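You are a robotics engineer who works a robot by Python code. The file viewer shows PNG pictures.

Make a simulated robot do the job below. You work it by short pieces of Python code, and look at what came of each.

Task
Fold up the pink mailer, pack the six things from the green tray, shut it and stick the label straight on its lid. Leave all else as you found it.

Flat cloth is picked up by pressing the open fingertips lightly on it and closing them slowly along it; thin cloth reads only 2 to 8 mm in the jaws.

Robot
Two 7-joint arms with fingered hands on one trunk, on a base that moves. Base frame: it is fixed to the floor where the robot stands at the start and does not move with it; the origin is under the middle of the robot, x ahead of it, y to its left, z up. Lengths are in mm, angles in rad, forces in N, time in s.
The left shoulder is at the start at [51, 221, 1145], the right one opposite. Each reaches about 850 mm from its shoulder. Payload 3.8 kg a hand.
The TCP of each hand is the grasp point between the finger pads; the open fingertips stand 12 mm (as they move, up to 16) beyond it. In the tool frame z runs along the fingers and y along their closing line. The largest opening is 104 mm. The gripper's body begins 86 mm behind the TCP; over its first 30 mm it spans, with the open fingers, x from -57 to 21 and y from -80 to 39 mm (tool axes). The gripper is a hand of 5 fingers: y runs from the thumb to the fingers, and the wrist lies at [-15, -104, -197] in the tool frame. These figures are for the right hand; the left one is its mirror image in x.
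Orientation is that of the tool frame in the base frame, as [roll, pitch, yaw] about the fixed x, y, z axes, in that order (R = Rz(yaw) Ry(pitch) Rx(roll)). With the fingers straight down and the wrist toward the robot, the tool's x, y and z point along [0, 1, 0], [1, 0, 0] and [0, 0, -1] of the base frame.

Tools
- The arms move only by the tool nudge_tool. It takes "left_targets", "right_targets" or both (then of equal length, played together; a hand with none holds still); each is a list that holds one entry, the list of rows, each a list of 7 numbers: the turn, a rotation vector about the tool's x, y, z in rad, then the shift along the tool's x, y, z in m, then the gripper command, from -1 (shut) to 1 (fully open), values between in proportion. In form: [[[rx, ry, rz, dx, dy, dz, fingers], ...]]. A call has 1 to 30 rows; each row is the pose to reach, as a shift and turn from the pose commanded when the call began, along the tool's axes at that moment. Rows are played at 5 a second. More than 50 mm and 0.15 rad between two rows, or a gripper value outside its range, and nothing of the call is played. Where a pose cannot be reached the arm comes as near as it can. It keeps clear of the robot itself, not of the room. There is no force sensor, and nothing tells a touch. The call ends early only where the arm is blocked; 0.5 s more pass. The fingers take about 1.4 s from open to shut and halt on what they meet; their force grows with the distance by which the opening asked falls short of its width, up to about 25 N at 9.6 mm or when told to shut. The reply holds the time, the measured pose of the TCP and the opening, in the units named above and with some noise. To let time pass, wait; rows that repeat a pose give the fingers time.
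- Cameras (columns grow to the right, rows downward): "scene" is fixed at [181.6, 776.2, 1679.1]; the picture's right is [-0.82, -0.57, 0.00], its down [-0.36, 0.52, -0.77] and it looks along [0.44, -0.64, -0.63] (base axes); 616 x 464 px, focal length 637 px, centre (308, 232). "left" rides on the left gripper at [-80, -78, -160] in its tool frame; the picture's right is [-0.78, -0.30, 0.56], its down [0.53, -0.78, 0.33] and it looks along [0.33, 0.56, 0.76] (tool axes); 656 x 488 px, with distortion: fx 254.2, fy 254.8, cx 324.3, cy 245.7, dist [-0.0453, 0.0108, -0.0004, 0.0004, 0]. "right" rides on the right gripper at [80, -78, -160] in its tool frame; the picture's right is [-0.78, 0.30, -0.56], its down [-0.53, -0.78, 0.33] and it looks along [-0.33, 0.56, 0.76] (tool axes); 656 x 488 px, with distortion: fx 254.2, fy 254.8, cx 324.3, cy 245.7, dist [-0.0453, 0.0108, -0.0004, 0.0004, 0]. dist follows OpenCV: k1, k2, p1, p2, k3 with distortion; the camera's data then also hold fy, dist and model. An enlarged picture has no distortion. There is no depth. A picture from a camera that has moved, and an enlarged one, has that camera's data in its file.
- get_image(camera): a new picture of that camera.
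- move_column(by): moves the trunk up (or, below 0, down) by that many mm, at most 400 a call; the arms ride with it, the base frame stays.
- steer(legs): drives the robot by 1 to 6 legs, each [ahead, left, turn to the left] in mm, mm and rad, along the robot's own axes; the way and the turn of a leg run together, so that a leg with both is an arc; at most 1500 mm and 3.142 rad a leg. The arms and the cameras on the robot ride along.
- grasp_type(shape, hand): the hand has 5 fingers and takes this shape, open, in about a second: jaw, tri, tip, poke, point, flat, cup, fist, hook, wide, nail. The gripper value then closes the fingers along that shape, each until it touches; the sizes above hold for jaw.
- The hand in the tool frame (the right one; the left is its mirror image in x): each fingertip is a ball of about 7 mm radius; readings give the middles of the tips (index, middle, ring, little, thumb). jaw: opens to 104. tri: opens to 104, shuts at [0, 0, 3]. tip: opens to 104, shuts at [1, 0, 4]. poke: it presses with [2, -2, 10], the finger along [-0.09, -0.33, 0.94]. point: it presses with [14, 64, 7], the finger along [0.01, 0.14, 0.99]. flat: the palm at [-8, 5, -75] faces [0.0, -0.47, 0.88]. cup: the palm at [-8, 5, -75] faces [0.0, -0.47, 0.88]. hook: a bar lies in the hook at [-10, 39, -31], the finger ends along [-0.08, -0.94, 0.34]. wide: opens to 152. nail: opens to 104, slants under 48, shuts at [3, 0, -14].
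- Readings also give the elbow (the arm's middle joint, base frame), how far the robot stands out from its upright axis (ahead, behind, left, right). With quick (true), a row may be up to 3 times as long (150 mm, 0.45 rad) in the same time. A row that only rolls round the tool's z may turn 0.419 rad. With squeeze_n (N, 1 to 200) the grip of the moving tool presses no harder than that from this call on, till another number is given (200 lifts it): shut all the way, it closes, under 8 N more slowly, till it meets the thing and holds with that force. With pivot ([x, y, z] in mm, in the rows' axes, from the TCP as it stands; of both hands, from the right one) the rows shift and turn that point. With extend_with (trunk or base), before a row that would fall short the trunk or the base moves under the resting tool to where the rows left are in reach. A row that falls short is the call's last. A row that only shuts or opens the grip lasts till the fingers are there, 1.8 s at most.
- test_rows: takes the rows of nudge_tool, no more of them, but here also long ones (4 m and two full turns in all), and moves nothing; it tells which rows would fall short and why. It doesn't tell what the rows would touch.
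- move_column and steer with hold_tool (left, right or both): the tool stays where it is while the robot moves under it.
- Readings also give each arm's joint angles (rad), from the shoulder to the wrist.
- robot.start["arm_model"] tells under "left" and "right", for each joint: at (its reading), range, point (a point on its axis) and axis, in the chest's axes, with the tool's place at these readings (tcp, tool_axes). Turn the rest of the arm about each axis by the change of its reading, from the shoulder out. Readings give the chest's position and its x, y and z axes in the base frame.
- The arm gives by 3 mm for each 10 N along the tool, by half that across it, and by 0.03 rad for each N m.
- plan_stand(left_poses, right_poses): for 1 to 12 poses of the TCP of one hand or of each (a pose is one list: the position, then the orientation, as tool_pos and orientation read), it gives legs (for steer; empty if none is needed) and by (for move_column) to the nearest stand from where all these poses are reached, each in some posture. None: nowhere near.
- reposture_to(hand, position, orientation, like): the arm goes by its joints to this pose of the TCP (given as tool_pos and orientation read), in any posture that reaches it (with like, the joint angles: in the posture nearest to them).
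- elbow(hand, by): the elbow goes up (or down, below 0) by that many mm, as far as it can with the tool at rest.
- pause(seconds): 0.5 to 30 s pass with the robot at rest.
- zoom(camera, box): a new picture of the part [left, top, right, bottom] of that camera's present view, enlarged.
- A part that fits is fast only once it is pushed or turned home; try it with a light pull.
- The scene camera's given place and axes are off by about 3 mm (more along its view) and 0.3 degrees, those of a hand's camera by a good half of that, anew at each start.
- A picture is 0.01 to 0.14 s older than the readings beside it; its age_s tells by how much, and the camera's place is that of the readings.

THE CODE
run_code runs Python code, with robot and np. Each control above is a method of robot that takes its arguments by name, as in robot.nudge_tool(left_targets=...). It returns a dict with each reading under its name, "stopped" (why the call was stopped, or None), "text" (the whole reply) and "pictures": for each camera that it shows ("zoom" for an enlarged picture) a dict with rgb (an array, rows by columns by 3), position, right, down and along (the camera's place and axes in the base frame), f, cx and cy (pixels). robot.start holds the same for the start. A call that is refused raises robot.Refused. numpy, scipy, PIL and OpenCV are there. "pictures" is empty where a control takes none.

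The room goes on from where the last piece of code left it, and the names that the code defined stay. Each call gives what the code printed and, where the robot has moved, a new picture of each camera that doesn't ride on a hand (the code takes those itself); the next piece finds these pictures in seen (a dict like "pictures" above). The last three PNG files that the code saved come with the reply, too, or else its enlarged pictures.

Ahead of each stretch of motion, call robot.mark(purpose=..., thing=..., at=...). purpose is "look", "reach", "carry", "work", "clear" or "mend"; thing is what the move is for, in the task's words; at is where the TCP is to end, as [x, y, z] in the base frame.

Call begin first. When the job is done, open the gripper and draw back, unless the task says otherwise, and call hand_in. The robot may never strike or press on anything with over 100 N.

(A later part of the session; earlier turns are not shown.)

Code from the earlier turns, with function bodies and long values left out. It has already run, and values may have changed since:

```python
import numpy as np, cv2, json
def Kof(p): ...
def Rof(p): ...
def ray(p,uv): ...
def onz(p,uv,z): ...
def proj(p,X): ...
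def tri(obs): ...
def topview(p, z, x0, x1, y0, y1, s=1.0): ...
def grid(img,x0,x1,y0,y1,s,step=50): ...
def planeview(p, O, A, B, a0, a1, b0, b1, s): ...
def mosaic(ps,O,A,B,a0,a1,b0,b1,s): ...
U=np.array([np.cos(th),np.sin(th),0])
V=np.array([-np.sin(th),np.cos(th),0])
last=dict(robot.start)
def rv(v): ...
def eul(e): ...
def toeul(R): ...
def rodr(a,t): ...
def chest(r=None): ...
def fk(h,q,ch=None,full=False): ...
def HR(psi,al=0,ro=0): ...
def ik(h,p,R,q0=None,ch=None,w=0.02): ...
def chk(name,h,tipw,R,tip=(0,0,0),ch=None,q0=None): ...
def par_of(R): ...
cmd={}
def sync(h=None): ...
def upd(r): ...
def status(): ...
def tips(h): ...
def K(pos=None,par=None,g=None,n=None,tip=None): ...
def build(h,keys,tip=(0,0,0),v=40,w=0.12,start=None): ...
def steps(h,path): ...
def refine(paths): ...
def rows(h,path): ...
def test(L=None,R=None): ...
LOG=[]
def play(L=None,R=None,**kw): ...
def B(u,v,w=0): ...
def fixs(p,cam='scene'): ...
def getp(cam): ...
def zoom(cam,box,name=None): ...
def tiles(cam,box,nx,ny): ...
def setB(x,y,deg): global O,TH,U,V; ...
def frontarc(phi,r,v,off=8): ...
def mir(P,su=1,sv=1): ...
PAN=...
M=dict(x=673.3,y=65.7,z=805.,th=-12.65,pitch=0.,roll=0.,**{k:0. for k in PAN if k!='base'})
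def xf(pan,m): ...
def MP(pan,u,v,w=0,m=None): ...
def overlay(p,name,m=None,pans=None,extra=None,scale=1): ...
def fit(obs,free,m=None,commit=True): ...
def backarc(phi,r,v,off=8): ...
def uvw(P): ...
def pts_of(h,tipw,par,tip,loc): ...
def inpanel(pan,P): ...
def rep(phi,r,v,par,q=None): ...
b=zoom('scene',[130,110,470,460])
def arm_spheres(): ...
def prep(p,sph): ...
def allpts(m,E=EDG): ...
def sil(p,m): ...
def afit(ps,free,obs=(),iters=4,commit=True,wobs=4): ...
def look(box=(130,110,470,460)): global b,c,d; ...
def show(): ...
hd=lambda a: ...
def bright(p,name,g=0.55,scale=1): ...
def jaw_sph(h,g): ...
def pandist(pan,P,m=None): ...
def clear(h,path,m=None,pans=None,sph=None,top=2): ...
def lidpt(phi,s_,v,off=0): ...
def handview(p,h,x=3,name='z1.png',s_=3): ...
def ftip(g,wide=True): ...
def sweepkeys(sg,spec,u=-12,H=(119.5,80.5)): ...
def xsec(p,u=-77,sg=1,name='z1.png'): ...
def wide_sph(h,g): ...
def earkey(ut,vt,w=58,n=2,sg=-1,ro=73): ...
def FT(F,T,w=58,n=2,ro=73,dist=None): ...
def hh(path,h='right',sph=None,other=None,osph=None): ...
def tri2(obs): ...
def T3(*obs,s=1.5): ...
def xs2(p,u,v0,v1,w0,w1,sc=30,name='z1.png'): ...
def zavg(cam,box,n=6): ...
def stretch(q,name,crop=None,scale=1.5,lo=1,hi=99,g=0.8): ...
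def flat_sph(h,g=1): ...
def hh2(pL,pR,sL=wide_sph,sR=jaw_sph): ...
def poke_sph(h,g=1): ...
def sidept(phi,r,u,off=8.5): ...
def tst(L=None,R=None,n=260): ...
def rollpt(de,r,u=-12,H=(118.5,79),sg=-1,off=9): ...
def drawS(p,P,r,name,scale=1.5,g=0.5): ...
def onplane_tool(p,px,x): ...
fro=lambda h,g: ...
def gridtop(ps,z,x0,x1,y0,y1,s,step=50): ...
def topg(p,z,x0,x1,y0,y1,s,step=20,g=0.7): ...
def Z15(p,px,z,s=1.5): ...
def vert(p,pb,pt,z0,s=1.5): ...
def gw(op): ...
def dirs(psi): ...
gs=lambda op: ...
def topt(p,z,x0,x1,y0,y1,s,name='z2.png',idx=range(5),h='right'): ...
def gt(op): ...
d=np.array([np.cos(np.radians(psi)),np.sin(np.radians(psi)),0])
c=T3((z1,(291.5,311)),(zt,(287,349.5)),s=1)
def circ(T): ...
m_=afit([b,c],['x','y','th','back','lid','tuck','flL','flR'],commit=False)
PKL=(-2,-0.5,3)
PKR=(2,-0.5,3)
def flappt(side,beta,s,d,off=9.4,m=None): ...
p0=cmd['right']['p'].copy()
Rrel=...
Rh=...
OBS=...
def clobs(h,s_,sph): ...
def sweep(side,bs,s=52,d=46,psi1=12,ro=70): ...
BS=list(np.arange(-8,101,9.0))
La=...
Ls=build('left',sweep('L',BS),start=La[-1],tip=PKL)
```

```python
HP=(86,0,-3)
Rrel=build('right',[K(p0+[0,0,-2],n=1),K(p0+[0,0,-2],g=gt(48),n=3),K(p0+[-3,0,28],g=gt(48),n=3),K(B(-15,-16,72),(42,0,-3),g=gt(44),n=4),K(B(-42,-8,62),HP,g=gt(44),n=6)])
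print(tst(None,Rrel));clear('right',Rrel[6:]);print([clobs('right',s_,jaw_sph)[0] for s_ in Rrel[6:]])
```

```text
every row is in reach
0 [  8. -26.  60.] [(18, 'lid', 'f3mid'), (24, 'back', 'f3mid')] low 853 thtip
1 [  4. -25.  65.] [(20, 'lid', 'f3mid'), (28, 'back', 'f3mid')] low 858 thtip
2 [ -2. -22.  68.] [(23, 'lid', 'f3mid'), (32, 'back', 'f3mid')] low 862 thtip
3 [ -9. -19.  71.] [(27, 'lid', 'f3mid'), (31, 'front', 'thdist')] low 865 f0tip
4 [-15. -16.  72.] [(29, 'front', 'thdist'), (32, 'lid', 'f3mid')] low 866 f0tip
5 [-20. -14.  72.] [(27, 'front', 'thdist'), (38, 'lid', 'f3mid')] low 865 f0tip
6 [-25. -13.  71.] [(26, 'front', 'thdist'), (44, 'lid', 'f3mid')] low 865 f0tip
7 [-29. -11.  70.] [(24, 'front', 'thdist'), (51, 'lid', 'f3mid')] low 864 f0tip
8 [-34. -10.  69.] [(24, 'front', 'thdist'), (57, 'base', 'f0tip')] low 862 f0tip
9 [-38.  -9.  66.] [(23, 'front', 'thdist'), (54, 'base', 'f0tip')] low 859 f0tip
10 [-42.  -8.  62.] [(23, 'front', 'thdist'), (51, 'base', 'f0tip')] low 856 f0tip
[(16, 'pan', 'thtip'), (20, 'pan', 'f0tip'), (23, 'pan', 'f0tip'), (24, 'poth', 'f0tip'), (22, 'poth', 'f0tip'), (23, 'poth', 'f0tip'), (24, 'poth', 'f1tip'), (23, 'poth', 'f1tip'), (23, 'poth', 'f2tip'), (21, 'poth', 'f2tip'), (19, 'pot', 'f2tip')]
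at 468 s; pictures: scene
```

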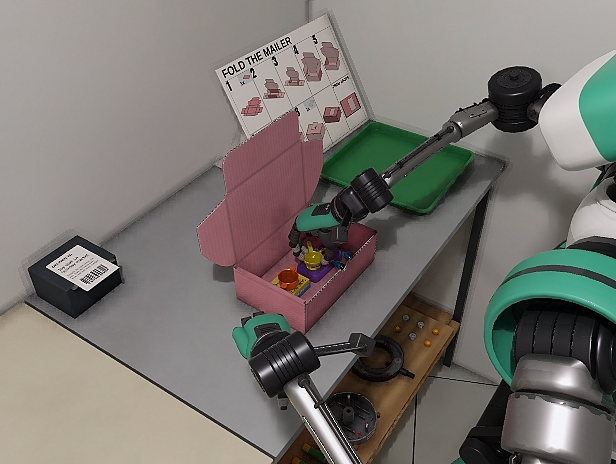

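```python
play(None,Rrel[:1])
robot.mark(purpose="clear", thing="yellow pan", at=Rrel[-1]['p'].tolist())
play(None,Rrel[1:])
robot.mark(purpose="reach", thing="pink mailer (floor, to hold it down)", at=B(-44,-8,10).tolist())
for h in ('right','left'):
    r=robot.grasp_type(shape='poke',hand=h);upd(r);cmd[h]['g']=1
status();print(last['right_fingertips'],last['left_fingertips'])
zs=zoom('scene',[250,215,390,320],'z2.png');bright(zs,'z2.png',0.7)
p=getp('right');bright(p,'z1.png',0.7)
```

```text
NOTE ["right joints allow a turn about the tool's z of: [2.094, -2.269]"]
left pos [556.1 319.4 935.3] par [-40.3  10.2   0.5] dev [-3.9 -0.6  0.3] [ 0.004 -0.009 -0.005] open 97.8 q [-0.32  1.    0.6   2.29  1.48 -1.16 -0.36]
right pos [709.4  -2.9 838.8] par [10.8  1.9 -4.5] dev [-1.5 -2.1  3.8] [-0.001  0.002 -0.004] open 28.7 q [ 1.66  0.5  -1.83  1.73  0.77 -1.1   1.3 ]
NOTE ["right joints allow a turn about the tool's z of: [3.316, -2.443]"]
left pos [556.  319.3 935.4] par [-40.3  10.2   0.5] dev [-4.  -0.7  0.4] [ 0.004 -0.009 -0.005] open 97.8 q [-0.32  1.    0.6   2.29  1.48 -1.16 -0.36]
right pos [656.6  15.8 868.2] par [86.   0.3 -3. ] dev [-1.9 -1.6  1.2] [ 0.005 -0.001 -0.001] open 42.7 q [ 1.61  0.63 -1.67  1.62  1.83 -0.84 -0.68]
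left pos [556.  319.5 935.4] par [-40.3  10.2   0.5] dev [-4.  -0.5  0.4] [ 0.004 -0.009 -0.005] open 0.1 q [-0.32  1.    0.6   2.29  1.48 -1.16 -0.36]
right pos [656.1  15.6 868.6] par [86.   0.1 -3. ] dev [-2.4 -1.8  1.6] [ 0.003 -0.001  0.   ] open 0.1 q [ 1.61  0.63 -1.67  1.62  1.83 -0.84 -0.68]
[[2.9, 1.0, 2.6], [-8.1, -4.0, -46.8], [-25.5, -7.2, -55.4], [-38.8, -8.4, -62.1], [5.9, -3.0, -41.4]] [[-1.3, 2.0, 4.4], [8.3, -2.8, -44.0], [25.5, -6.6, -51.0], [38.2, -8.9, -56.3], [-10.0, -0.1, -38.8]]
at 477 s; pictures: scene, z2.png, z1.png
```

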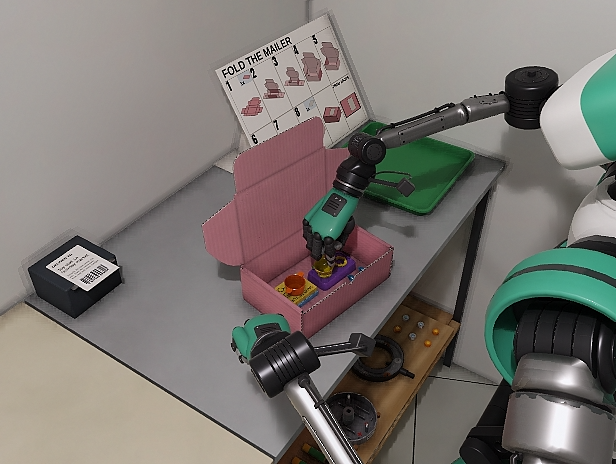

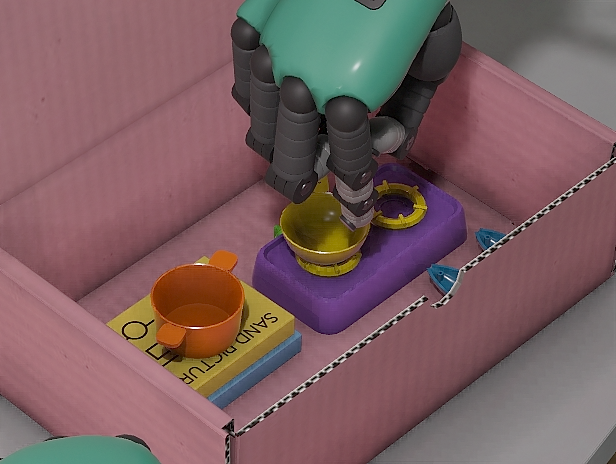

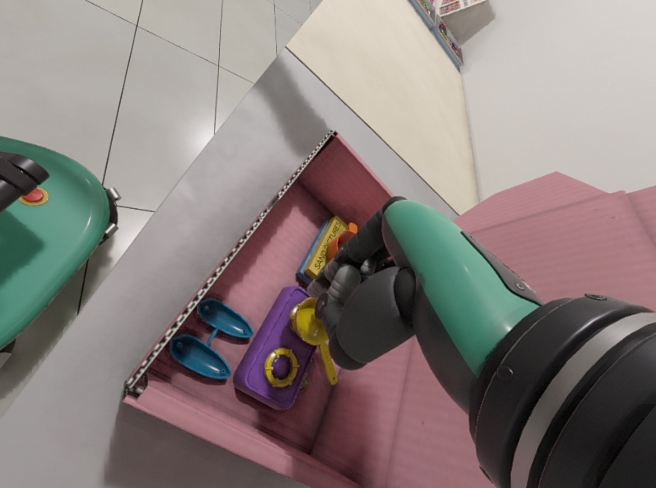

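```python
look((170,90,420,360))
M.update(x=675,y=10,th=-15)
afit([b,c,d],['x','y','th'],iters=5)
afit([b,c,d],['x','y','th','back','lid','tuck','flL','flR'])
show()
for l in LOG[-2:]: print(l[:900]);print()
```

```text
{'x': 672.1, 'y': 33.8, 'th': -11.2} pts [186, 214, 164] median 2.47
{'x': 672.7, 'y': 33.4, 'th': -10.9, 'back': 83.0, 'lid': 5.0, 'tuck': 0.3, 'flL': -6.3, 'flR': -48.9} pts [218, 210, 166] median 1.83
clock: 468.8
left_tool_pos: [556.1, 319.4, 935.3]
left_orientation: [2.963, -0.009, 0.868]
left_opening: 97.8
left_shape: wide
left_fingertips: [[-6.0, 56.4, 4.1], [10.5, 55.7, 3.5], [28.0, 56.4, 0.1], [42.2, 52.2, -16.5], [0.9, -56.9, 2.4]]
left_joint angles: [-0.323, 0.997, 0.602, 2.29, 1.482, -1.159, -0.363]
left_elbow: [160.4, 499.2, 1004.5]
right_tool_pos: [709.4, -2.9, 838.8]
right_orientation: [3.109, 0.079, 1.759]
right_opening: 28.7
right_shape: tri
right_fingertips: [[9.0, 21.3, 4.6], [-8.4, 20.4, 3.5], [-24.7, -5.5, -65.4], [-37.5, -6.4, -69.5], [0.1, -25.1, 3.4]]
right_joint angles: [1.663, 0.503, -1.826, 1.73, 0.773, -1.101, 1.295]
right_elbow: [470.8, -312.0, 1121.4]
right joints allow a turn about the tool's z of: [2.094, -2.269]
trunk travel left (down, up): [-223.0, 233.0]
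robot x, y, heading: [150.8, 25.5, -0.003]
stands out: [617.0, 343.0, 550.0, 406.0]
chest position:

clock: 474.0
left_tool_pos: [556.0, 319.3, 935.4]
left_orientation: [2.963, -0.009, 0.868]
left_opening: 97.8
left_shape: wide
left_fingertips: [[-6.0, 56.4, 4.1], [10.5, 55.7, 3.5], [28.0, 56.4, 0.1], [42.2, 52.2, -16.5], [0.9, -56.9, 2.4]]
left_joint angles: [-0.325, 0.997, 0.595, 2.286, 1.48, -1.155, -0.365]
left_elbow: [159.4, 500.8, 1005.5]
right_tool_pos: [656.6, 15.8, 868.2]
right_orientation: [3.137, 0.053, 3.071]
right_opening: 42.7
right_shape: tri
right_fingertips: [[8.7, 28.9, 4.3], [-9.4, 28.4, 4.8], [-24.8, -7.3, -55.4], [-35.7, -8.3, -62.1], [-0.4, -29.5, 3.4]]
right_joint angles: [1.613, 0.63, -1.667, 1.618, 1.833, -0.845, -0.679]
right_elbow: [454.8, -345.8, 1116.7]
right joints allow a turn about the tool's z of: [3.316, -2.443]
trunk travel left (down, up): [-223.0, 233.0]
robot x, y, heading: [150.8, 25.5, -0.003]
stands out: [565.0, 343.0, 550.0, 438.0]
chest positio
at 477 s; pictures: z2.png, z3.png
```

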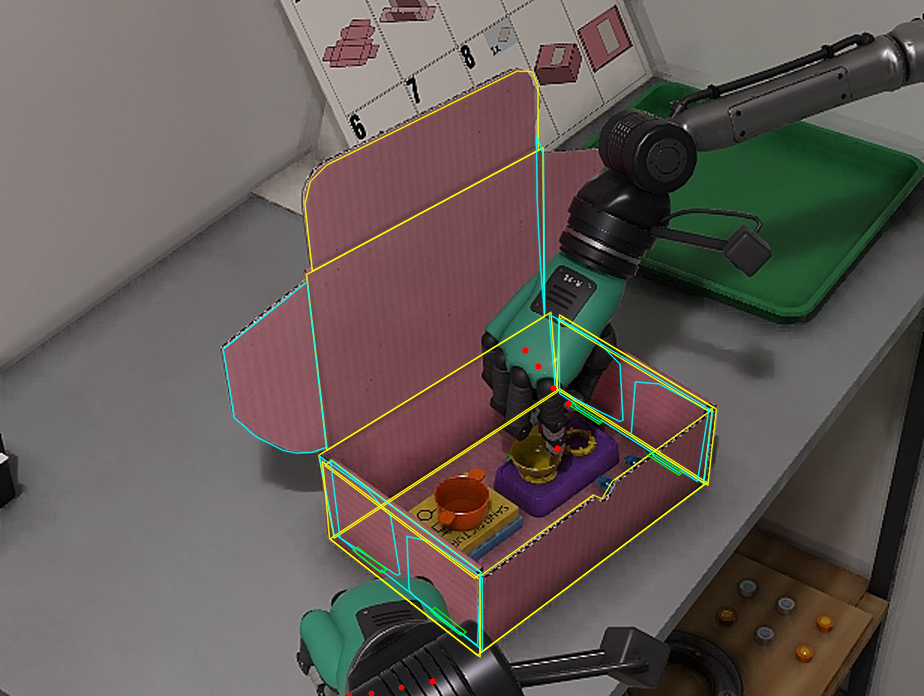

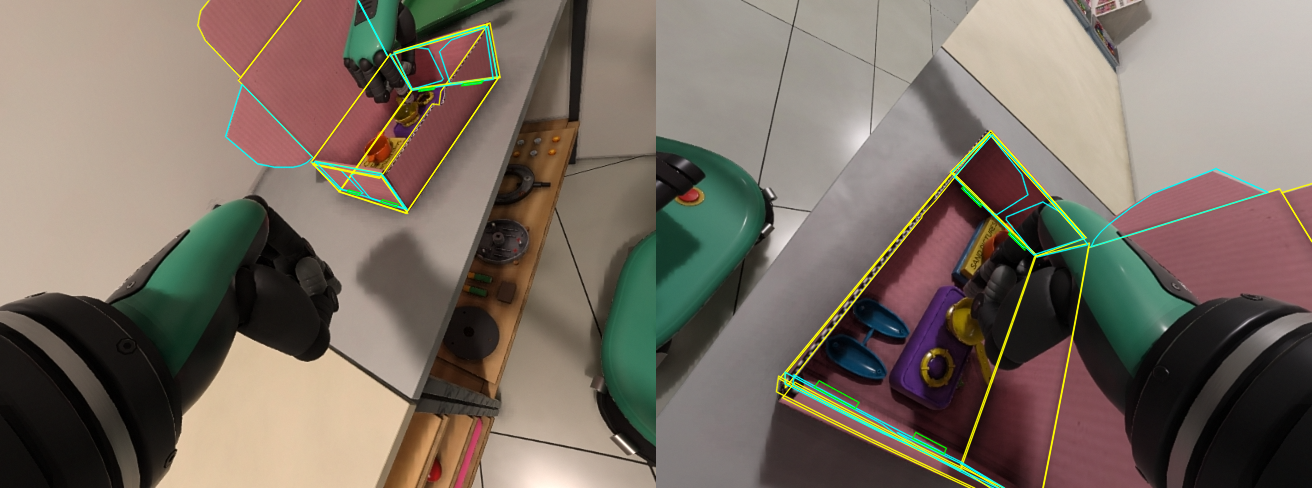

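```python
M.update(flR=0,flL=-2,lid=2,back=84.5,tuck=0)
afit([b,c,d],['x','y','th','lid'])
def BP(psi,al=0,ro=0): return (psi+M['th'],al,ro)
print('pot',uvw(Z15(zs,(198,297),849,s=1)).round(),'pan',uvw(Z15(zs,(325,226),837,s=1)).round(),'stove corner',uvw(Z15(zs,(325,335),806,s=1)).round())
def sweep(side,bs,s=52,d=46,psi1=12,ro=70):
    sg=1 if side=='L' else -1
    return [K(flappt(side,be,s,d),BP(sg*psi1*max(be,0)/100,0,-sg*ro),tip=PKL if side=='L' else PKR,n=1) for be in bs]
HP=BP(86,0,-3);HPt=B(-43,-8,0)+[2,1.5,0]
Rh=build('right',[K(HPt+[0,0,45],HP,tip=PKR,n=4),K(HPt+[0,0,9],tip=PKR,n=3),K(HPt+[0,0,-5],tip=PKR,n=4)])
a0=flappt('L',-14,52,46)
La=build('left',[K([680,345,945],(-24,5,-35),g=1,n=5),K(a0+6*U+60*V+[0,0,5],BP(0,0,-68),tip=PKL,n=6),K(a0,BP(0,0,-70),tip=PKL,n=3)])
Ls=build('left',sweep('L',BS),start=La[-1],tip=PKL)
Rh=[dict(cmd['right'])]*0+Rh
print(tst(La+Ls,Rh+[Rh[-1]]*(len(La+Ls)-len(Rh))))
clear('right',Rh[::2],sph=poke_sph,pans=['front','lid','back','iR','iL']);print([clobs('right',s_,poke_sph)[0] for s_ in Rh])
clear('left',La[8:],sph=poke_sph)
hh2(Ls[::3],[Rh[-1]]*5,poke_sph,poke_sph)
```

```text
{'x': 672.8, 'y': 33.8, 'th': -11.1, 'lid': 3.0} pts [189, 213, 166] median 1.82
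pot [ 9. 52. 44.] pan [ 11. -28.  32.] stove corner [-15.  -1.   1.]
every row is in reach
0 [-22. -14.  61.] [(43, 'front', 'f0dist'), (57, 'lid', 'palm2')] low 855 f0tip
1 [-37.  -7.  53.] [(24, 'front', 'thdist'), (62, 'iR', 'thmid')] low 848 f0tip
2 [-39.  -6.  38.] [(19, 'front', 'thdist'), (57, 'iR', 'thmid')] low 832 f0tip
3 [-39.  -6.  12.] [(15, 'front', 'thmid'), (50, 'iR', 'body')] low 806 f0tip
4 [-39.  -6.   2.] [(12, 'front', 'thbase'), (43, 'iR', 'body')] low 797 f0tip
5 [-39.  -6.  -2.] [(10, 'front', 'thbase'), (41, 'iR', 'body')] low 792 f0tip
[(18, 'pan', 'f0tip'), (22, 'pan', 'f0tip'), (26, 'pan', 'f0tip'), (26, 'pan', 'f0tip'), (19, 'stove', 'f0tip'), (16, 'stove', 'f0tip'), (13, 'pot', 'f2mid'), (11, 'pot', 'f2mid'), (9, 'poth', 'f3mid'), (8, 'poth', 'f3mid'), (7, 'poth', 'f3mid')]
0 [ 78. 261. 135.] [(70, 'flL', 'f0tip'), (136, 'lid', 'f0tip')] low 917 f3mid
1 [103. 239. 134.] [(48, 'flL', 'f0tip'), (115, 'lid', 'f0tip')] low 910 f3mid
2 [115. 219. 132.] [(34, 'flL', 'f0tip'), (97, 'lid', 'f0tip')] low 906 f3mid
3 [117. 199. 130.] [(24, 'flL', 'f0tip'), (80, 'lid', 'f0tip')] low 903 f3mid
4 [116. 180. 129.] [(17, 'flL', 'f0tip'), (61, 'lid', 'f0tip')] low 901 f3mid
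5 [109. 159. 127.] [(3, 'flL', 'thdist'), (38, 'lid', 'f0tip')] low 899 f3mid
0 169 f0tip f3kn | 1 160 f0tip f3kn | 2 145 f0tip f3kn | 3 126 f0tip f3kn | 4 107 f0tip f3kn |
at 477 s; pictures: scene
```

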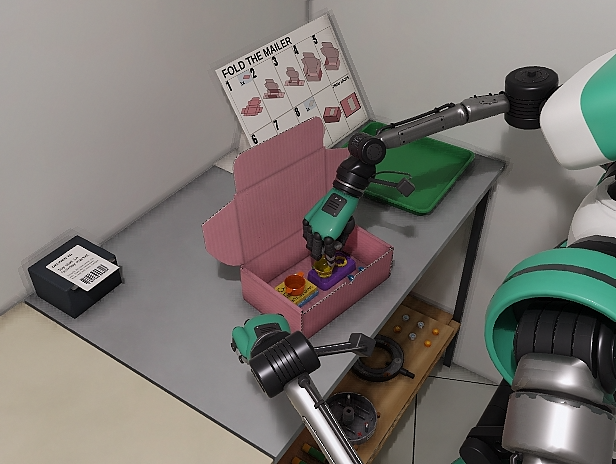

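```python
robot.mark(purpose="reach", thing="pink mailer (left lid flap; right finger holds the floor)", at=La[-1]['p'].tolist())
play(La,Rh)
print(uvw(tips('left')[0]).round(1),uvw(tips('right')[0]).round(1),last['right_fingertips'][0])
look((170,90,420,360));afit([b,c,d],['x','y','th','lid']);show()
```

```text
NOTE ["left joints allow a turn about the tool's z of: [0.524, -1.396]", "right joints allow a turn about the tool's z of: [0.0, -2.618]"]
left pos [806.6 169.9 933.9] par [-12.4   1.1 -69.7] dev [-3.4  1.4  2. ] [ 0.003 -0.007 -0.005] open 0.1 q [ 0.96  0.48 -0.43  0.96  1.84 -1.1   0.02]
right pos [632.   37.3 812.6] par [74.8  0.4 -3.2] dev [-1.   1.5  9.5] [ 0.006 -0.005  0.   ] open 0.1 q [ 1.62  0.61 -1.84  1.73  1.52 -0.61 -0.22]
[103.9 155.7 129.5] [-43.4  -6.5   5.4] [2.6, -2.2, 2.0]
code73:57: RuntimeWarning: invalid value encountered in cast
  iu=np.clip(np.round(uv).astype(int),0,[W-1,H-1]);ok&=(inner[iu[:,1],iu[:,0]]==0)&(q['occ'][iu[:,1],iu[:,0]]==0)
{'x': 672.4, 'y': 33.9, 'th': -10.6, 'lid': 2.0} pts [242, 155, 132] median 1.17
at 481 s; pictures: scene, z2.png, z3.png
```

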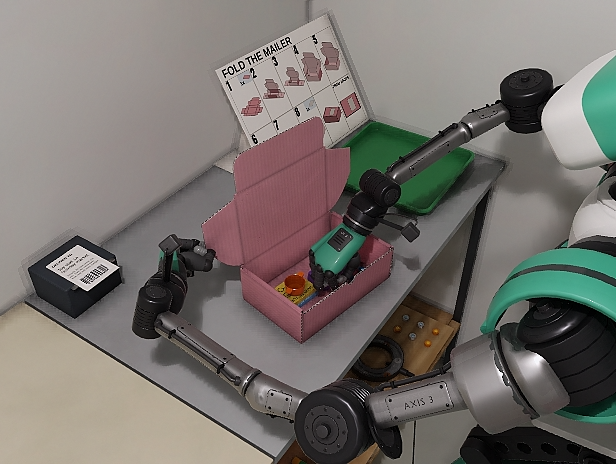

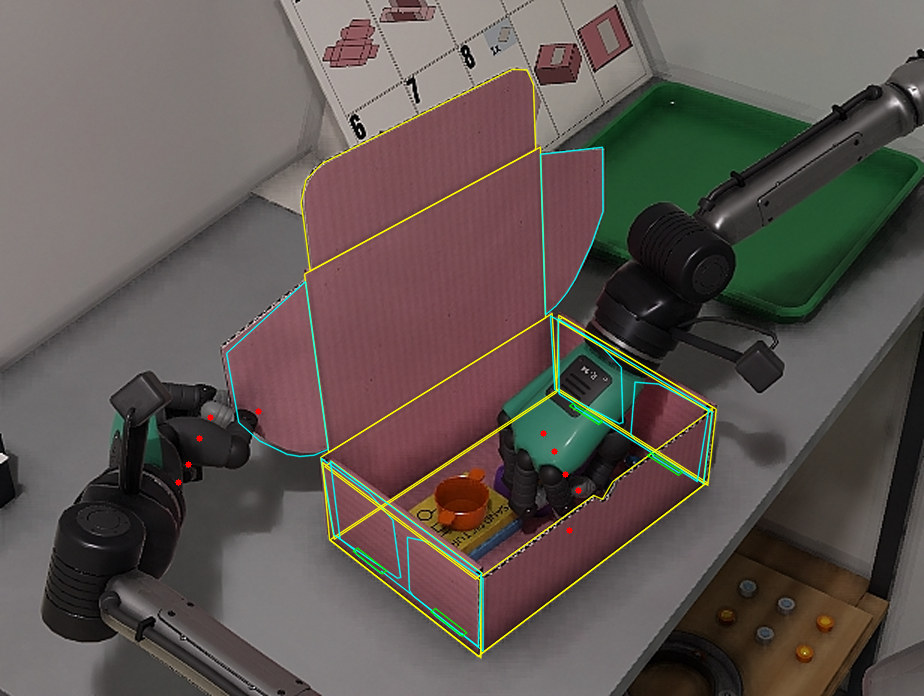

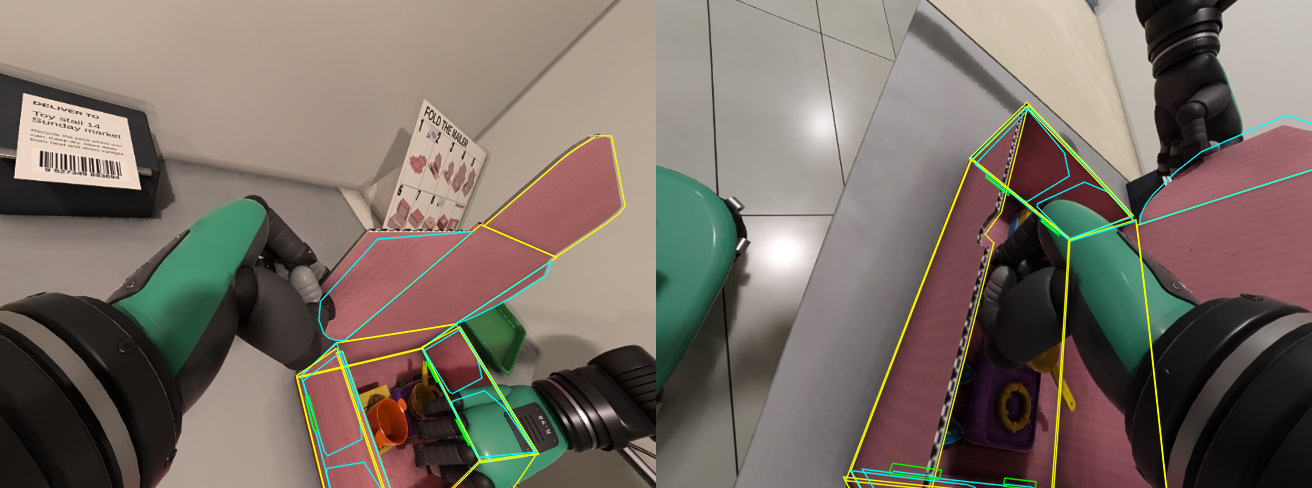

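```python
LABV=[zoom('left',[0,70,170,215],'z1.png')]
robot.mark(purpose="work", thing="pink mailer (left lid flap)", at=flappt('L',100,52,46).tolist())
offL=np.array([3,-1,-1.5])
ks=sweep('L',BS)
for k in ks: k['pos']=k['pos']+offL
Ls=build('left',ks,tip=PKL)
play(Ls[:7],None)
print(uvw(tips('left')[0]).round(1),last['left_fingertips'][0],uvw(flappt('L',46,52,46)).round(1))
M['flL']=40
look((170,90,420,360));afit([b,c,d],['x','y','th','lid','flL']);show()
```

```text
NOTE ["left joints allow a turn about the tool's z of: [1.047, -2.094]"]
left pos [762.3 175.7 934.9] par [ -5.5   0.5 -69.7] dev [-3.1  3.   2. ] [ 0.005 -0.004  0.002] open 0.1 q [ 0.7   0.65 -0.39  1.38  1.82 -0.9   0.23]
right pos [631.7  37.1 813.1] par [74.8  0.4 -3. ] dev [-1.3  1.3 10. ] [ 0.007 -0.003 -0.001] open 0.1 q [ 1.62  0.61 -1.84  1.73  1.52 -0.61 -0.22]
[ 65.6 151.8 130.4] [-2.0, 3.0, 4.0] [ 62.5 150.5 130.2]
{'x': 672.5, 'y': 33.6, 'th': -10.8, 'lid': 13.5, 'flL': 21.6} pts [235, 134, 134] median 1.11
at 483 s; pictures: scene, z1.png, z2.png, z3.png
```

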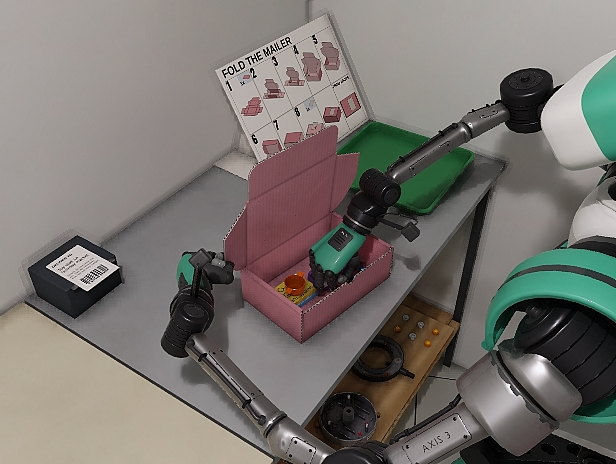

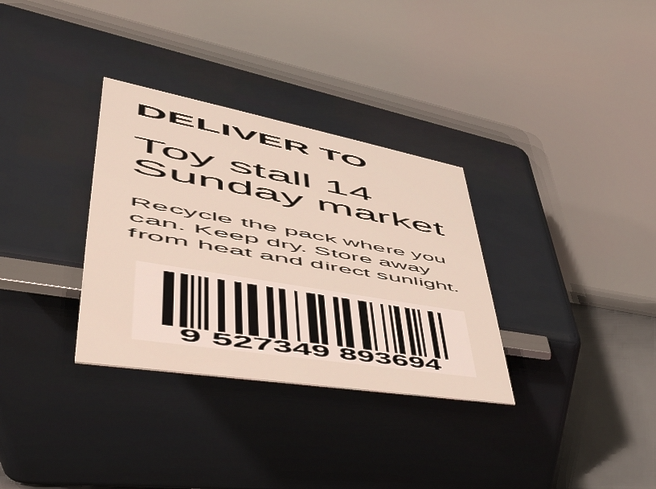

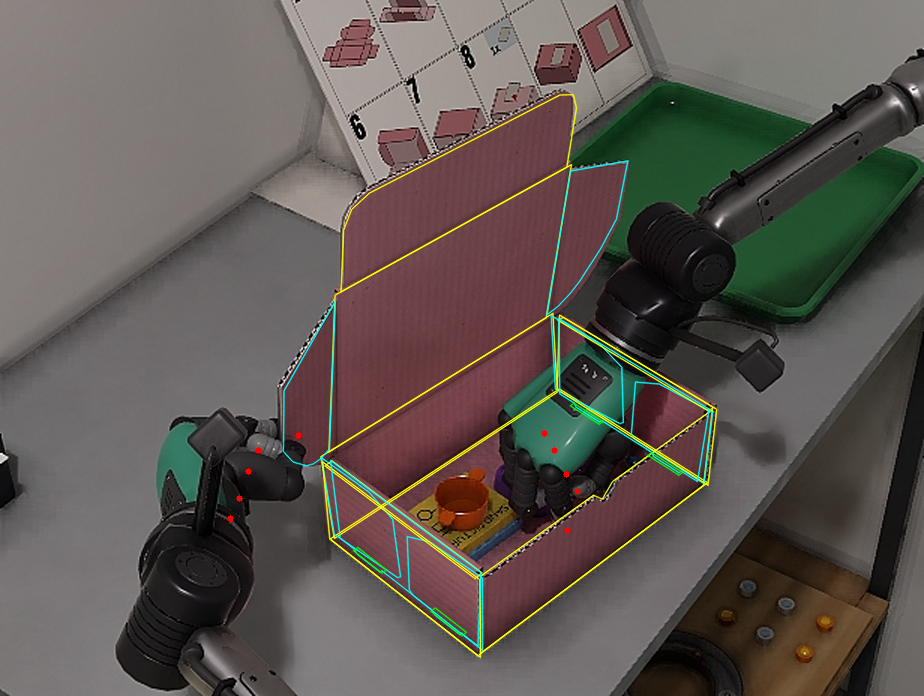

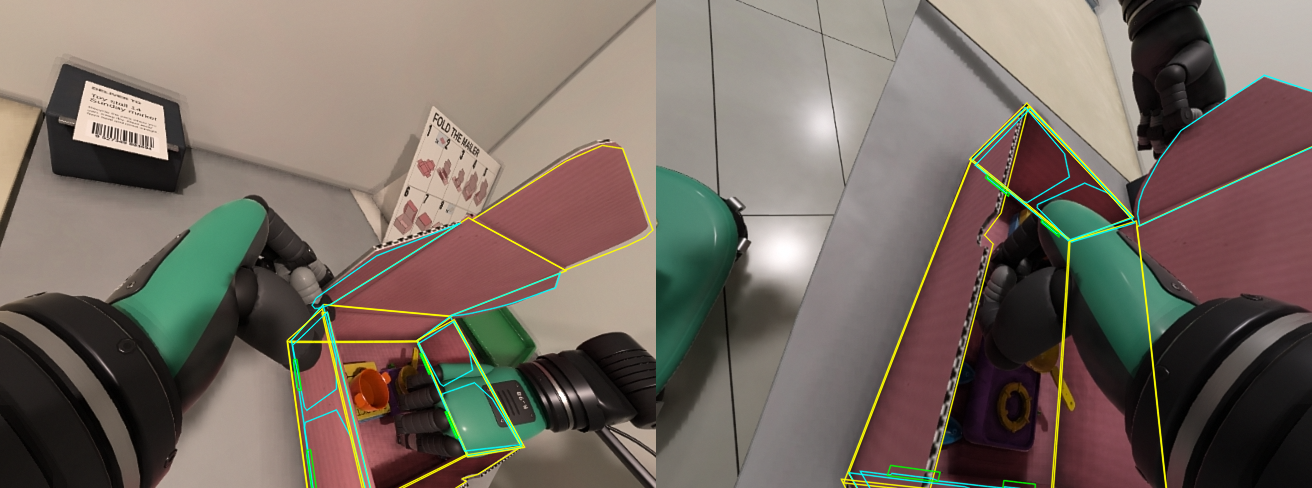

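```python
afit([b,c,d],['back','lid','flL'],commit=False)
play(Ls[7:],None)
print(uvw(tips('left')[0]).round(1),last['left_fingertips'][0])
M['flL']=95;M['lid']=8
look((170,90,420,360));afit([b,c,d],['x','y','th','back','lid','flL']);show()
```

```text
{'back': 87.6, 'lid': 9.2, 'flL': 20.7} pts [222, 134, 134] median 1.12
NOTE ["left joints allow a turn about the tool's z of: [1.745, -2.618]"]
left pos [734.7 141.7 936.1] par [ -0.2   1.3 -69.7] dev [-4.2  2.4  2. ] [ 0.005 -0.008 -0.005] open 0.1 q [ 0.56  0.73 -0.42  1.67  1.65 -0.67  0.5 ]
right pos [630.9  34.3 812.2] par [74.7  0.4 -3.2] dev [-2.1 -1.5  9.1] [ 0.005 -0.005 -0.002] open 0.1 q [ 1.62  0.61 -1.84  1.73  1.52 -0.61 -0.22]
[ 35. 115. 134.] [-3.3, -6.3, 0.5]
{'x': 671.3, 'y': 30.0, 'th': -11.5, 'back': 90.0, 'lid': 5.8, 'flL': 96.7} pts [188, 128, 131] median 1.3
at 485 s; pictures: scene, z2.png, z3.png
```

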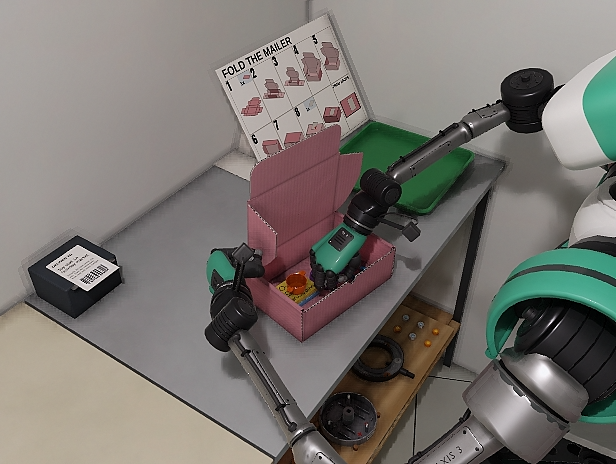

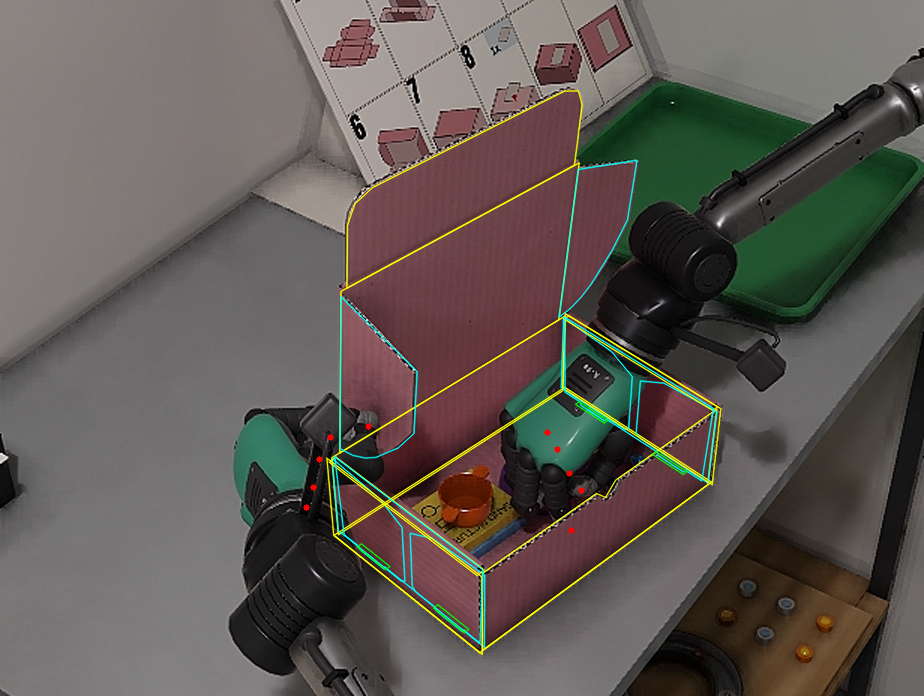

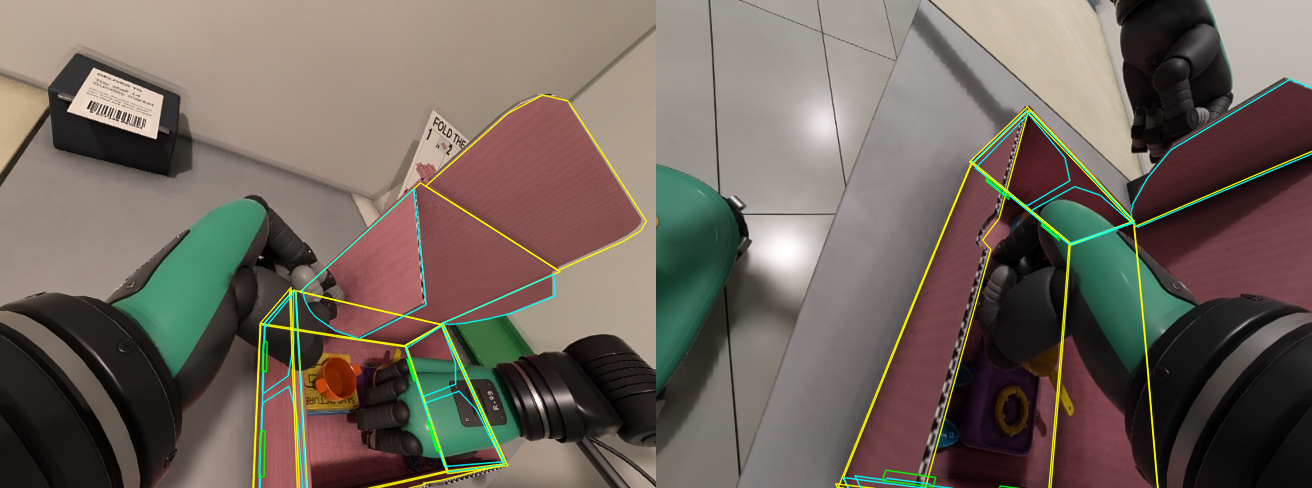

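```python
Mr=dict(M,flL=52,lid=3)
HPL=BP(-86,0,3);HPt=B(-43,-8,0)+[3,0,0]
Lk=[K(B(40,135,133),BP(10,0,-70),tip=PKL,n=2),K(B(38,175,136),BP(5,0,-66),tip=PKL,n=3),K(B(-15,178,150),BP(-15,0,-48),tip=PKL,n=4),K(B(-45,100,135),BP(-50,0,-22),tip=PKL,n=5),K(HPt+[0,0,85],BP(-78,0,-2),tip=PKL,n=5),K(HPt+[0,0,40],HPL,tip=PKL,n=3),K(HPt+[0,0,9],tip=PKL,n=3),K(HPt+[0,0,-5],tip=PKL,n=4)]
L_=build('left',Lk)
m0=dict(M,lid=3,flR=0)
a0=flappt('R',-14,52,46,m=m0)
pR=cmd['right']['p']+cmd['right']['R']@np.array(PKR)
Rk=[K(n=4),K(pR+[0,0,45],tip=PKR,n=3),K(B(-42,-40,115),BP(70,0,8),tip=PKR,n=3),K(B(-25,-170,145),BP(35,0,35),tip=PKR,n=5),K(B(40,-240,142),BP(12,0,58),tip=PKR,n=5),K(a0+8*U-55*V+[0,0,5],BP(0,0,68),tip=PKR,n=5),K(a0,BP(0,0,70),tip=PKR,n=4)]
R_=build('right',Rk)
print(len(L_),len(R_),tst(L_,R_))
clear('left',L_[3:],m=Mr,sph=poke_sph);print([clobs('left',s_,poke_sph)[0] for s_ in L_[-8:]])
clear('right',R_[4:],m=m0,sph=poke_sph)
hh2(L_,R_,poke_sph,poke_sph)
```

```text
29 29 every row is in reach
0 [ 39. 168. 134.] [(10, 'flL', 'f0tip'), (55, 'lid', 'f0tip')] low 908 f3mid
1 [ 38. 179. 135.] [(18, 'flL', 'f0tip'), (64, 'lid', 'f0tip')] low 912 f3mid
2 [ 31. 182. 139.] [(18, 'flL', 'f0tip'), (71, 'lid', 'f0tip')] low 918 f3mid
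3 [ 17. 184. 144.] [(18, 'flL', 'f0tip'), (79, 'oL', 'f0tip')] low 928 f3mid
4 [  0. 183. 148.] [(25, 'flL', 'f0tip'), (83, 'oL', 'f0tip')] low 939 f3mid
5 [-14. 181. 151.] [(32, 'flL', 'f0dist'), (83, 'oL', 'f0tip')] low 947 f3mid
6 [-23. 175. 150.] [(28, 'flL', 'f0mid'), (78, 'oL', 'f0tip')] low 946 f0tip
7 [-30. 160. 148.] [(12, 'flL', 'f1mid'), (69, 'oL', 'f0tip')] low 944 f0tip
8 [-36. 142. 145.] [(2, 'flL', 'f2mid'), (60, 'oL', 'f0tip')] low 941 f0tip
9 [-40. 121. 141.] [(-6, 'flL', 'f2kn'), (54, 'iL', 'f0tip')] low 937 f0tip
10 [-42. 102. 137.] [(-4, 'flL', 'palm2'), (43, 'lid', 'f3kn')] low 932 f0tip
11 [-43.  79. 131.] [(13, 'flL', 'palm2'), (40, 'lid', 'f3kn')] low 926 f0tip
12 [-42.  50. 122.] [(37, 'flL', 'body'), (41, 'lid', 'f3kn')] low 918 f0tip
13 [-40.  22. 112.] [(41, 'front', 'f0tip'), (43, 'lid', 'f3kn')] low 907 f0tip
14 [-38.   1. 100.] [(37, 'front', 'f0tip'), (46, 'lid', 'f3kn')] low 895 f0tip
15 [-38.  -7.  88.] [(32, 'front', 'f0tip'), (49, 'lid', 'f3kn')] low 882 f0tip
16 [-38.  -8.  74.] [(31, 'front', 'f0tip'), (54, 'lid', 'f3kn')] low 868 f0tip
17 [-38.  -8.  57.] [(24, 'front', 'thdist'), (47, 'base', 'f0tip')] low 852 f0tip
18 [-38.  -8.  43.] [(21, 'front', 'thdist'), (32, 'base', 'f0tip')] low 838 f0tip
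19 [-38.  -8.  31.] [(19, 'front', 'thmid'), (20, 'base', 'f0tip')] low 825 f0tip
20 [-38.  -8.  20.] [(9, 'base', 'f0tip'), (17, 'front', 'thmid')] low 814 f0tip
21 [-38.  -8.  12.] [(2, 'base', 'f0tip'), (16, 'front', 'thmid')] low 806 f0tip
22 [-38.  -8.   7.] [(-4, 'base', 'f0tip'), (15, 'front', 'thbase')] low 801 f0tip
23 [-38.  -8.   2.] [(-8, 'base', 'f0tip'), (13, 'front', 'thbase')] low 797 f0tip
24 [-38.  -8.  -1.] [(-6, 'base', 'f0tip'), (12, 'front', 'thbase')] low 794 f0tip
25 [-38.  -8.  -2.] [(-4, 'base', 'f0tip'), (11, 'front', 'thbase')] low 792 f0tip
[(22, 'stove', 'f0tip'), (16, 'stove', 'f0tip'), (15, 'stove', 'f0tip'), (11, 'pan', 'f2mid'), (5, 'pan', 'f2mid'), (1, 'pan', 'f2mid'), (-2, 'pan', 'f2mid'), (-3, 'pan', 'f2mid')]
0 [-39.  -2.   6.] [(-5, 'base', 'f0tip'), (14, 'front', 'thbase')] low 800 f0tip
1 [-39.  -2.  23.] [(13, 'base', 'f0tip'), (17, 'front', 'thmid')] low 818 f0tip
2 [-39.  -2.  43.] [(20, 'front', 'thdist'), (32, 'base', 'f0tip')] low 838 f0tip
3 [-39.  -8.  69.] [(29, 'front', 'f0dist'), (56, 'lid', 'f3kn')] low 863 f0tip
4 [-40. -23.  98.] [(34, 'front', 'f0tip'), (49, 'lid', 'f3kn')] low 893 f0tip
5 [-40. -40. 118.] [(43, 'lid', 'f3kn'), (45, 'front', 'f0tip')] low 912 f0tip
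6 [-38. -62. 127.] [(37, 'lid', 'f3kn'), (42, 'tuck', 'palm2')] low 922 f0tip
7 [-35. -89. 135.] [(31, 'flR', 'f3kn'), (31, 'lid', 'f3kn')] low 930 f0tip
8 [ -31. -120.  141.] [(27, 'flR', 'f3kn'), (44, 'lid', 'f2kn')] low 937 f0tip
9 [ -27. -149.  145.] [(28, 'flR', 'f3kn'), (59, 'lid', 'f1mid')] low 941 f0tip
10 [ -23. -172.  146.] [(39, 'flR', 'f1kn'), (74, 'oR', 'f0tip')] low 942 f0tip
11 [ -15. -193.  146.] [(43, 'flR', 'f1mid'), (87, 'oR', 'f0tip')] low 943 f0tip
12 [  -3. -213.  145.] [(53, 'flR', 'f1mid'), (101, 'oR', 'f0tip')] low 942 f0tip
13 [  13. -230.  144.] [(66, 'flR', 'f0mid'), (114, 'oR', 'f0tip')] low 938 f3mid
14 [  28. -241.  143.] [(66, 'flR', 'f0tip'), (123, 'oR', 'f0tip')] low 932 f3mid
15 [  41. -243.  142.] [(60, 'flR', 'f0tip'), (124, 'lid', 'f0tip')] low 927 f3mid
16 [  55. -240.  141.] [(51, 'flR', 'f0tip'), (117, 'lid', 'f0tip')] low 923 f3mid
17 [  71. -234.  139.] [(42, 'flR', 'f0tip'), (110, 'lid', 'f0tip')] low 918 f3mid
18 [  87. -227.  137.] [(36, 'flR', 'f0tip'), (103, 'lid', 'f0tip')] low 914 f3mid
19 [  99. -220.  136.] [(35, 'flR', 'f0tip'), (98, 'lid', 'f0tip')] low 911 f3mid
20 [ 104. -214.  134.] [(34, 'flR', 'f0tip'), (93, 'lid', 'f0tip')] low 908 f3mid
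21 [ 104. -205.  133.] [(28, 'flR', 'f0tip'), (85, 'lid', 'f0tip')] low 906 f3mid
22 [ 102. -192.  132.] [(21, 'flR', 'f0tip'), (72, 'lid', 'f0tip')] low 904 f3mid
23 [  99. -176.  130.] [(15, 'flR', 'f0tip'), (56, 'lid', 'f0tip')] low 902 f3mid
24 [  96. -159.  129.] [(0, 'flR', 'thdist'), (38, 'lid', 'f0tip')] low 901 f3mid
0 114 f0tip f3kn | 1 122 f0tip f3kn | 2 135 f0tip f3kn | 3 149 f0tip f3kn | 4 156 f0tip f3kn | 5 154 f0tip f2kn | 6 149 f0tip f2kn | 7 148 f0tip f1mid | 8 158 f0tip f1mid | 9 172 f0tip f1mid | 10 186 f0tip f1mid | 11 201 f0dist f0mid | 12 212 f0mid f0mid | 13 223 f0mid f0dist | 14 221 f1mid f0tip | 15 206 f1mid f0tip | 16 193 f1mid f0tip | 17 187 f1mid f0tip | 18 191 f1mid f0tip | 19 198 f1mid f0tip | 20 201 f2mid f0tip | 21 201 f3kn f0tip | 22 202 f3kn f0tip | 23 202 f3kn f0tip | 24 200 f3kn f0tip | 25 193 f3kn f0tip | 26 182 f3kn f0tip | 27 168 f3kn f0tip | 28 152 f3kn f0tip |
at 485 s; pictures: scene
```

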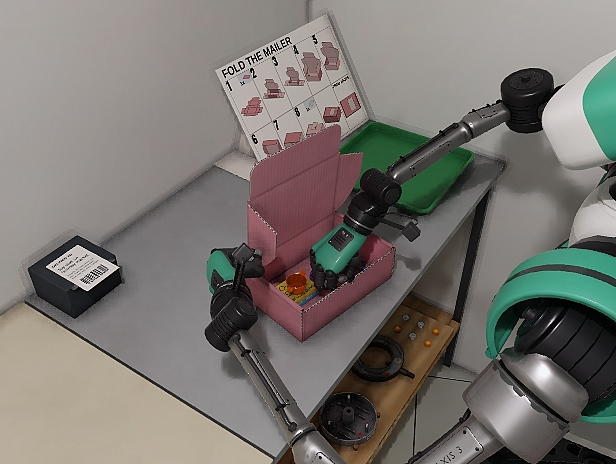

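```python
HPt=B(-44,26,0)+[3,0,0]
Lk=[K(B(40,135,133),BP(10,0,-70),tip=PKL,n=2),K(B(30,178,136),BP(5,0,-66),tip=PKL,n=3),K(B(-45,178,148),BP(-15,0,-48),tip=PKL,n=4),K(B(-78,105,135),BP(-50,0,-22),tip=PKL,n=5),K(HPt+[-4,0,95],BP(-78,0,-2),tip=PKL,n=5),K(HPt+[0,0,40],HPL,tip=PKL,n=3),K(HPt+[0,0,9],tip=PKL,n=3),K(HPt+[0,0,-6],tip=PKL,n=4)]
L_=build('left',Lk)
a0=flappt('R',-14,55,50,m=m0)
Rk=[K(n=4),K(pR+[0,0,45],tip=PKR,n=3),K(B(-48,-40,118),BP(70,0,8),tip=PKR,n=3),K(B(-40,-170,145),BP(35,0,35),tip=PKR,n=5),K(B(40,-240,142),BP(12,0,58),tip=PKR,n=5),K(a0+10*U-55*V+[0,0,5],BP(0,0,68),tip=PKR,n=5),K(a0+3*U,BP(0,0,70),tip=PKR,n=4)]
R_=build('right',Rk)
print(len(L_),len(R_),tst(L_,R_))
clear('left',L_[5:22],m=Mr,sph=poke_sph);print([clobs('left',s_,poke_sph)[0] for s_ in L_[-8:]])
clear('right',R_[-3:],m=m0,sph=poke_sph)
```

```text
29 29 every row is in reach
0 [ 20. 185. 138.] [(19, 'flL', 'f0tip'), (77, 'oL', 'f0tip')] low 918 f3mid
1 [ -2. 186. 143.] [(28, 'flL', 'f0tip'), (80, 'oL', 'f0tip')] low 927 f3mid
2 [-26. 184. 147.] [(44, 'flL', 'f0dist'), (82, 'oL', 'f0tip')] low 937 f3mid
3 [-44. 181. 149.] [(50, 'flL', 'f0mid'), (81, 'oL', 'f0tip')] low 945 f3mid
4 [-55. 174. 148.] [(44, 'flL', 'f1mid'), (77, 'oL', 'f0tip')] low 945 f0tip
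5 [-65. 160. 146.] [(37, 'flL', 'f1mid'), (68, 'oL', 'f0tip')] low 943 f0tip
6 [-72. 142. 144.] [(34, 'flL', 'f2kn'), (59, 'oL', 'f0tip')] low 940 f0tip
7 [-76. 123. 141.] [(22, 'flL', 'f3kn'), (53, 'iL', 'f0tip')] low 936 f0tip
8 [-75. 107. 137.] [(22, 'flL', 'f3kn'), (50, 'front', 'f0tip')] low 932 f0tip
9 [-70.  89. 133.] [(27, 'flL', 'palm2'), (46, 'front', 'f0tip')] low 928 f0tip
10 [-63.  67. 126.] [(41, 'flL', 'palm2'), (41, 'front', 'f0tip')] low 921 f0tip
11 [-54.  47. 118.] [(37, 'front', 'f0tip'), (50, 'flL', 'body')] low 913 f0tip
12 [-47.  32. 109.] [(34, 'front', 'f0tip'), (54, 'lid', 'f3kn')] low 903 f0tip
13 [-43.  26.  98.] [(31, 'front', 'f0tip'), (54, 'lid', 'f3kn')] low 892 f0tip
14 [-41.  26.  82.] [(28, 'front', 'f0tip'), (52, 'flL', 'wrist')] low 876 f0tip
15 [-40.  26.  61.] [(24, 'front', 'thdist'), (37, 'flL', 'wrist')] low 855 f0tip
16 [-39.  26.  43.] [(20, 'front', 'thdist'), (26, 'flL', 'wrist')] low 838 f0tip
[(25, 'cards', 'f0tip'), (20, 'cards', 'f0tip'), (20, 'cards', 'f0tip'), (14, 'pan', 'f2mid'), (10, 'pan', 'f2mid'), (6, 'pan', 'f2mid'), (4, 'pan', 'f2mid'), (4, 'pan', 'f2mid')]
0 [ 106. -197.  135.] [(25, 'flR', 'f0tip'), (78, 'lid', 'f0tip')] low 908 f3mid
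1 [ 103. -181.  134.] [(19, 'flR', 'f0tip'), (62, 'lid', 'f0tip')] low 906 f3mid
2 [ 100. -162.  132.] [(2, 'flR', 'thdist'), (44, 'lid', 'f0tip')] low 904 f3mid
at 485 s; pictures: scene
```

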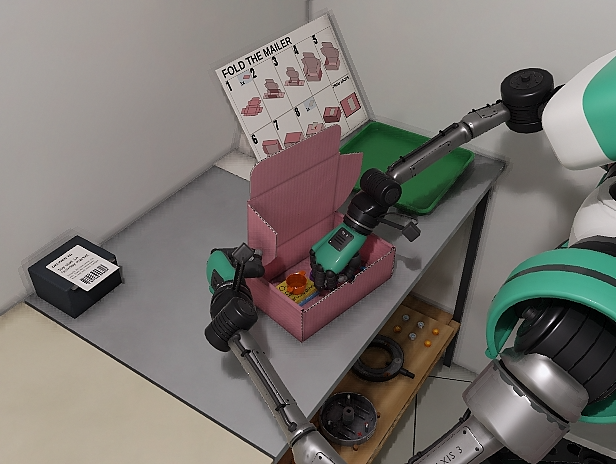

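```python
robot.mark(purpose="clear", thing="pink mailer (left lid flap)", at=L_[5]['p'].tolist())
play(L_[:6],None)
M['flL']=52;M['lid']=3;M['back']=87
look((170,90,420,360));afit([b,c,d],['x','y','th','back','lid','flL','flR']);show()
```

```text
NOTE ["left joints allow a turn about the tool's z of: [1.396, -2.269]"]
left pos [723.8 208.4 944.6] par [-10.2   0.6 -62.7] dev [-4.   0.8  1.3] [ 0.003 -0.005  0.003] open 0.1 q [ 0.65  0.79 -0.34  1.5   1.83 -1.01  0.23]
right pos [631.8  37.8 813.5] par [74.7  0.4 -3.2] dev [-1.2  2.  10.4] [ 0.005 -0.005 -0.002] open 0.1 q [ 1.62  0.61 -1.84  1.73  1.52 -0.61 -0.22]
{'x': 671.0, 'y': 29.9, 'th': -11.5, 'back': 88.0, 'lid': 5.5, 'flL': 48.9, 'flR': 2.3} pts [222, 205, 136] median 1.22
at 486 s; pictures: scene, z2.png, z3.png
```

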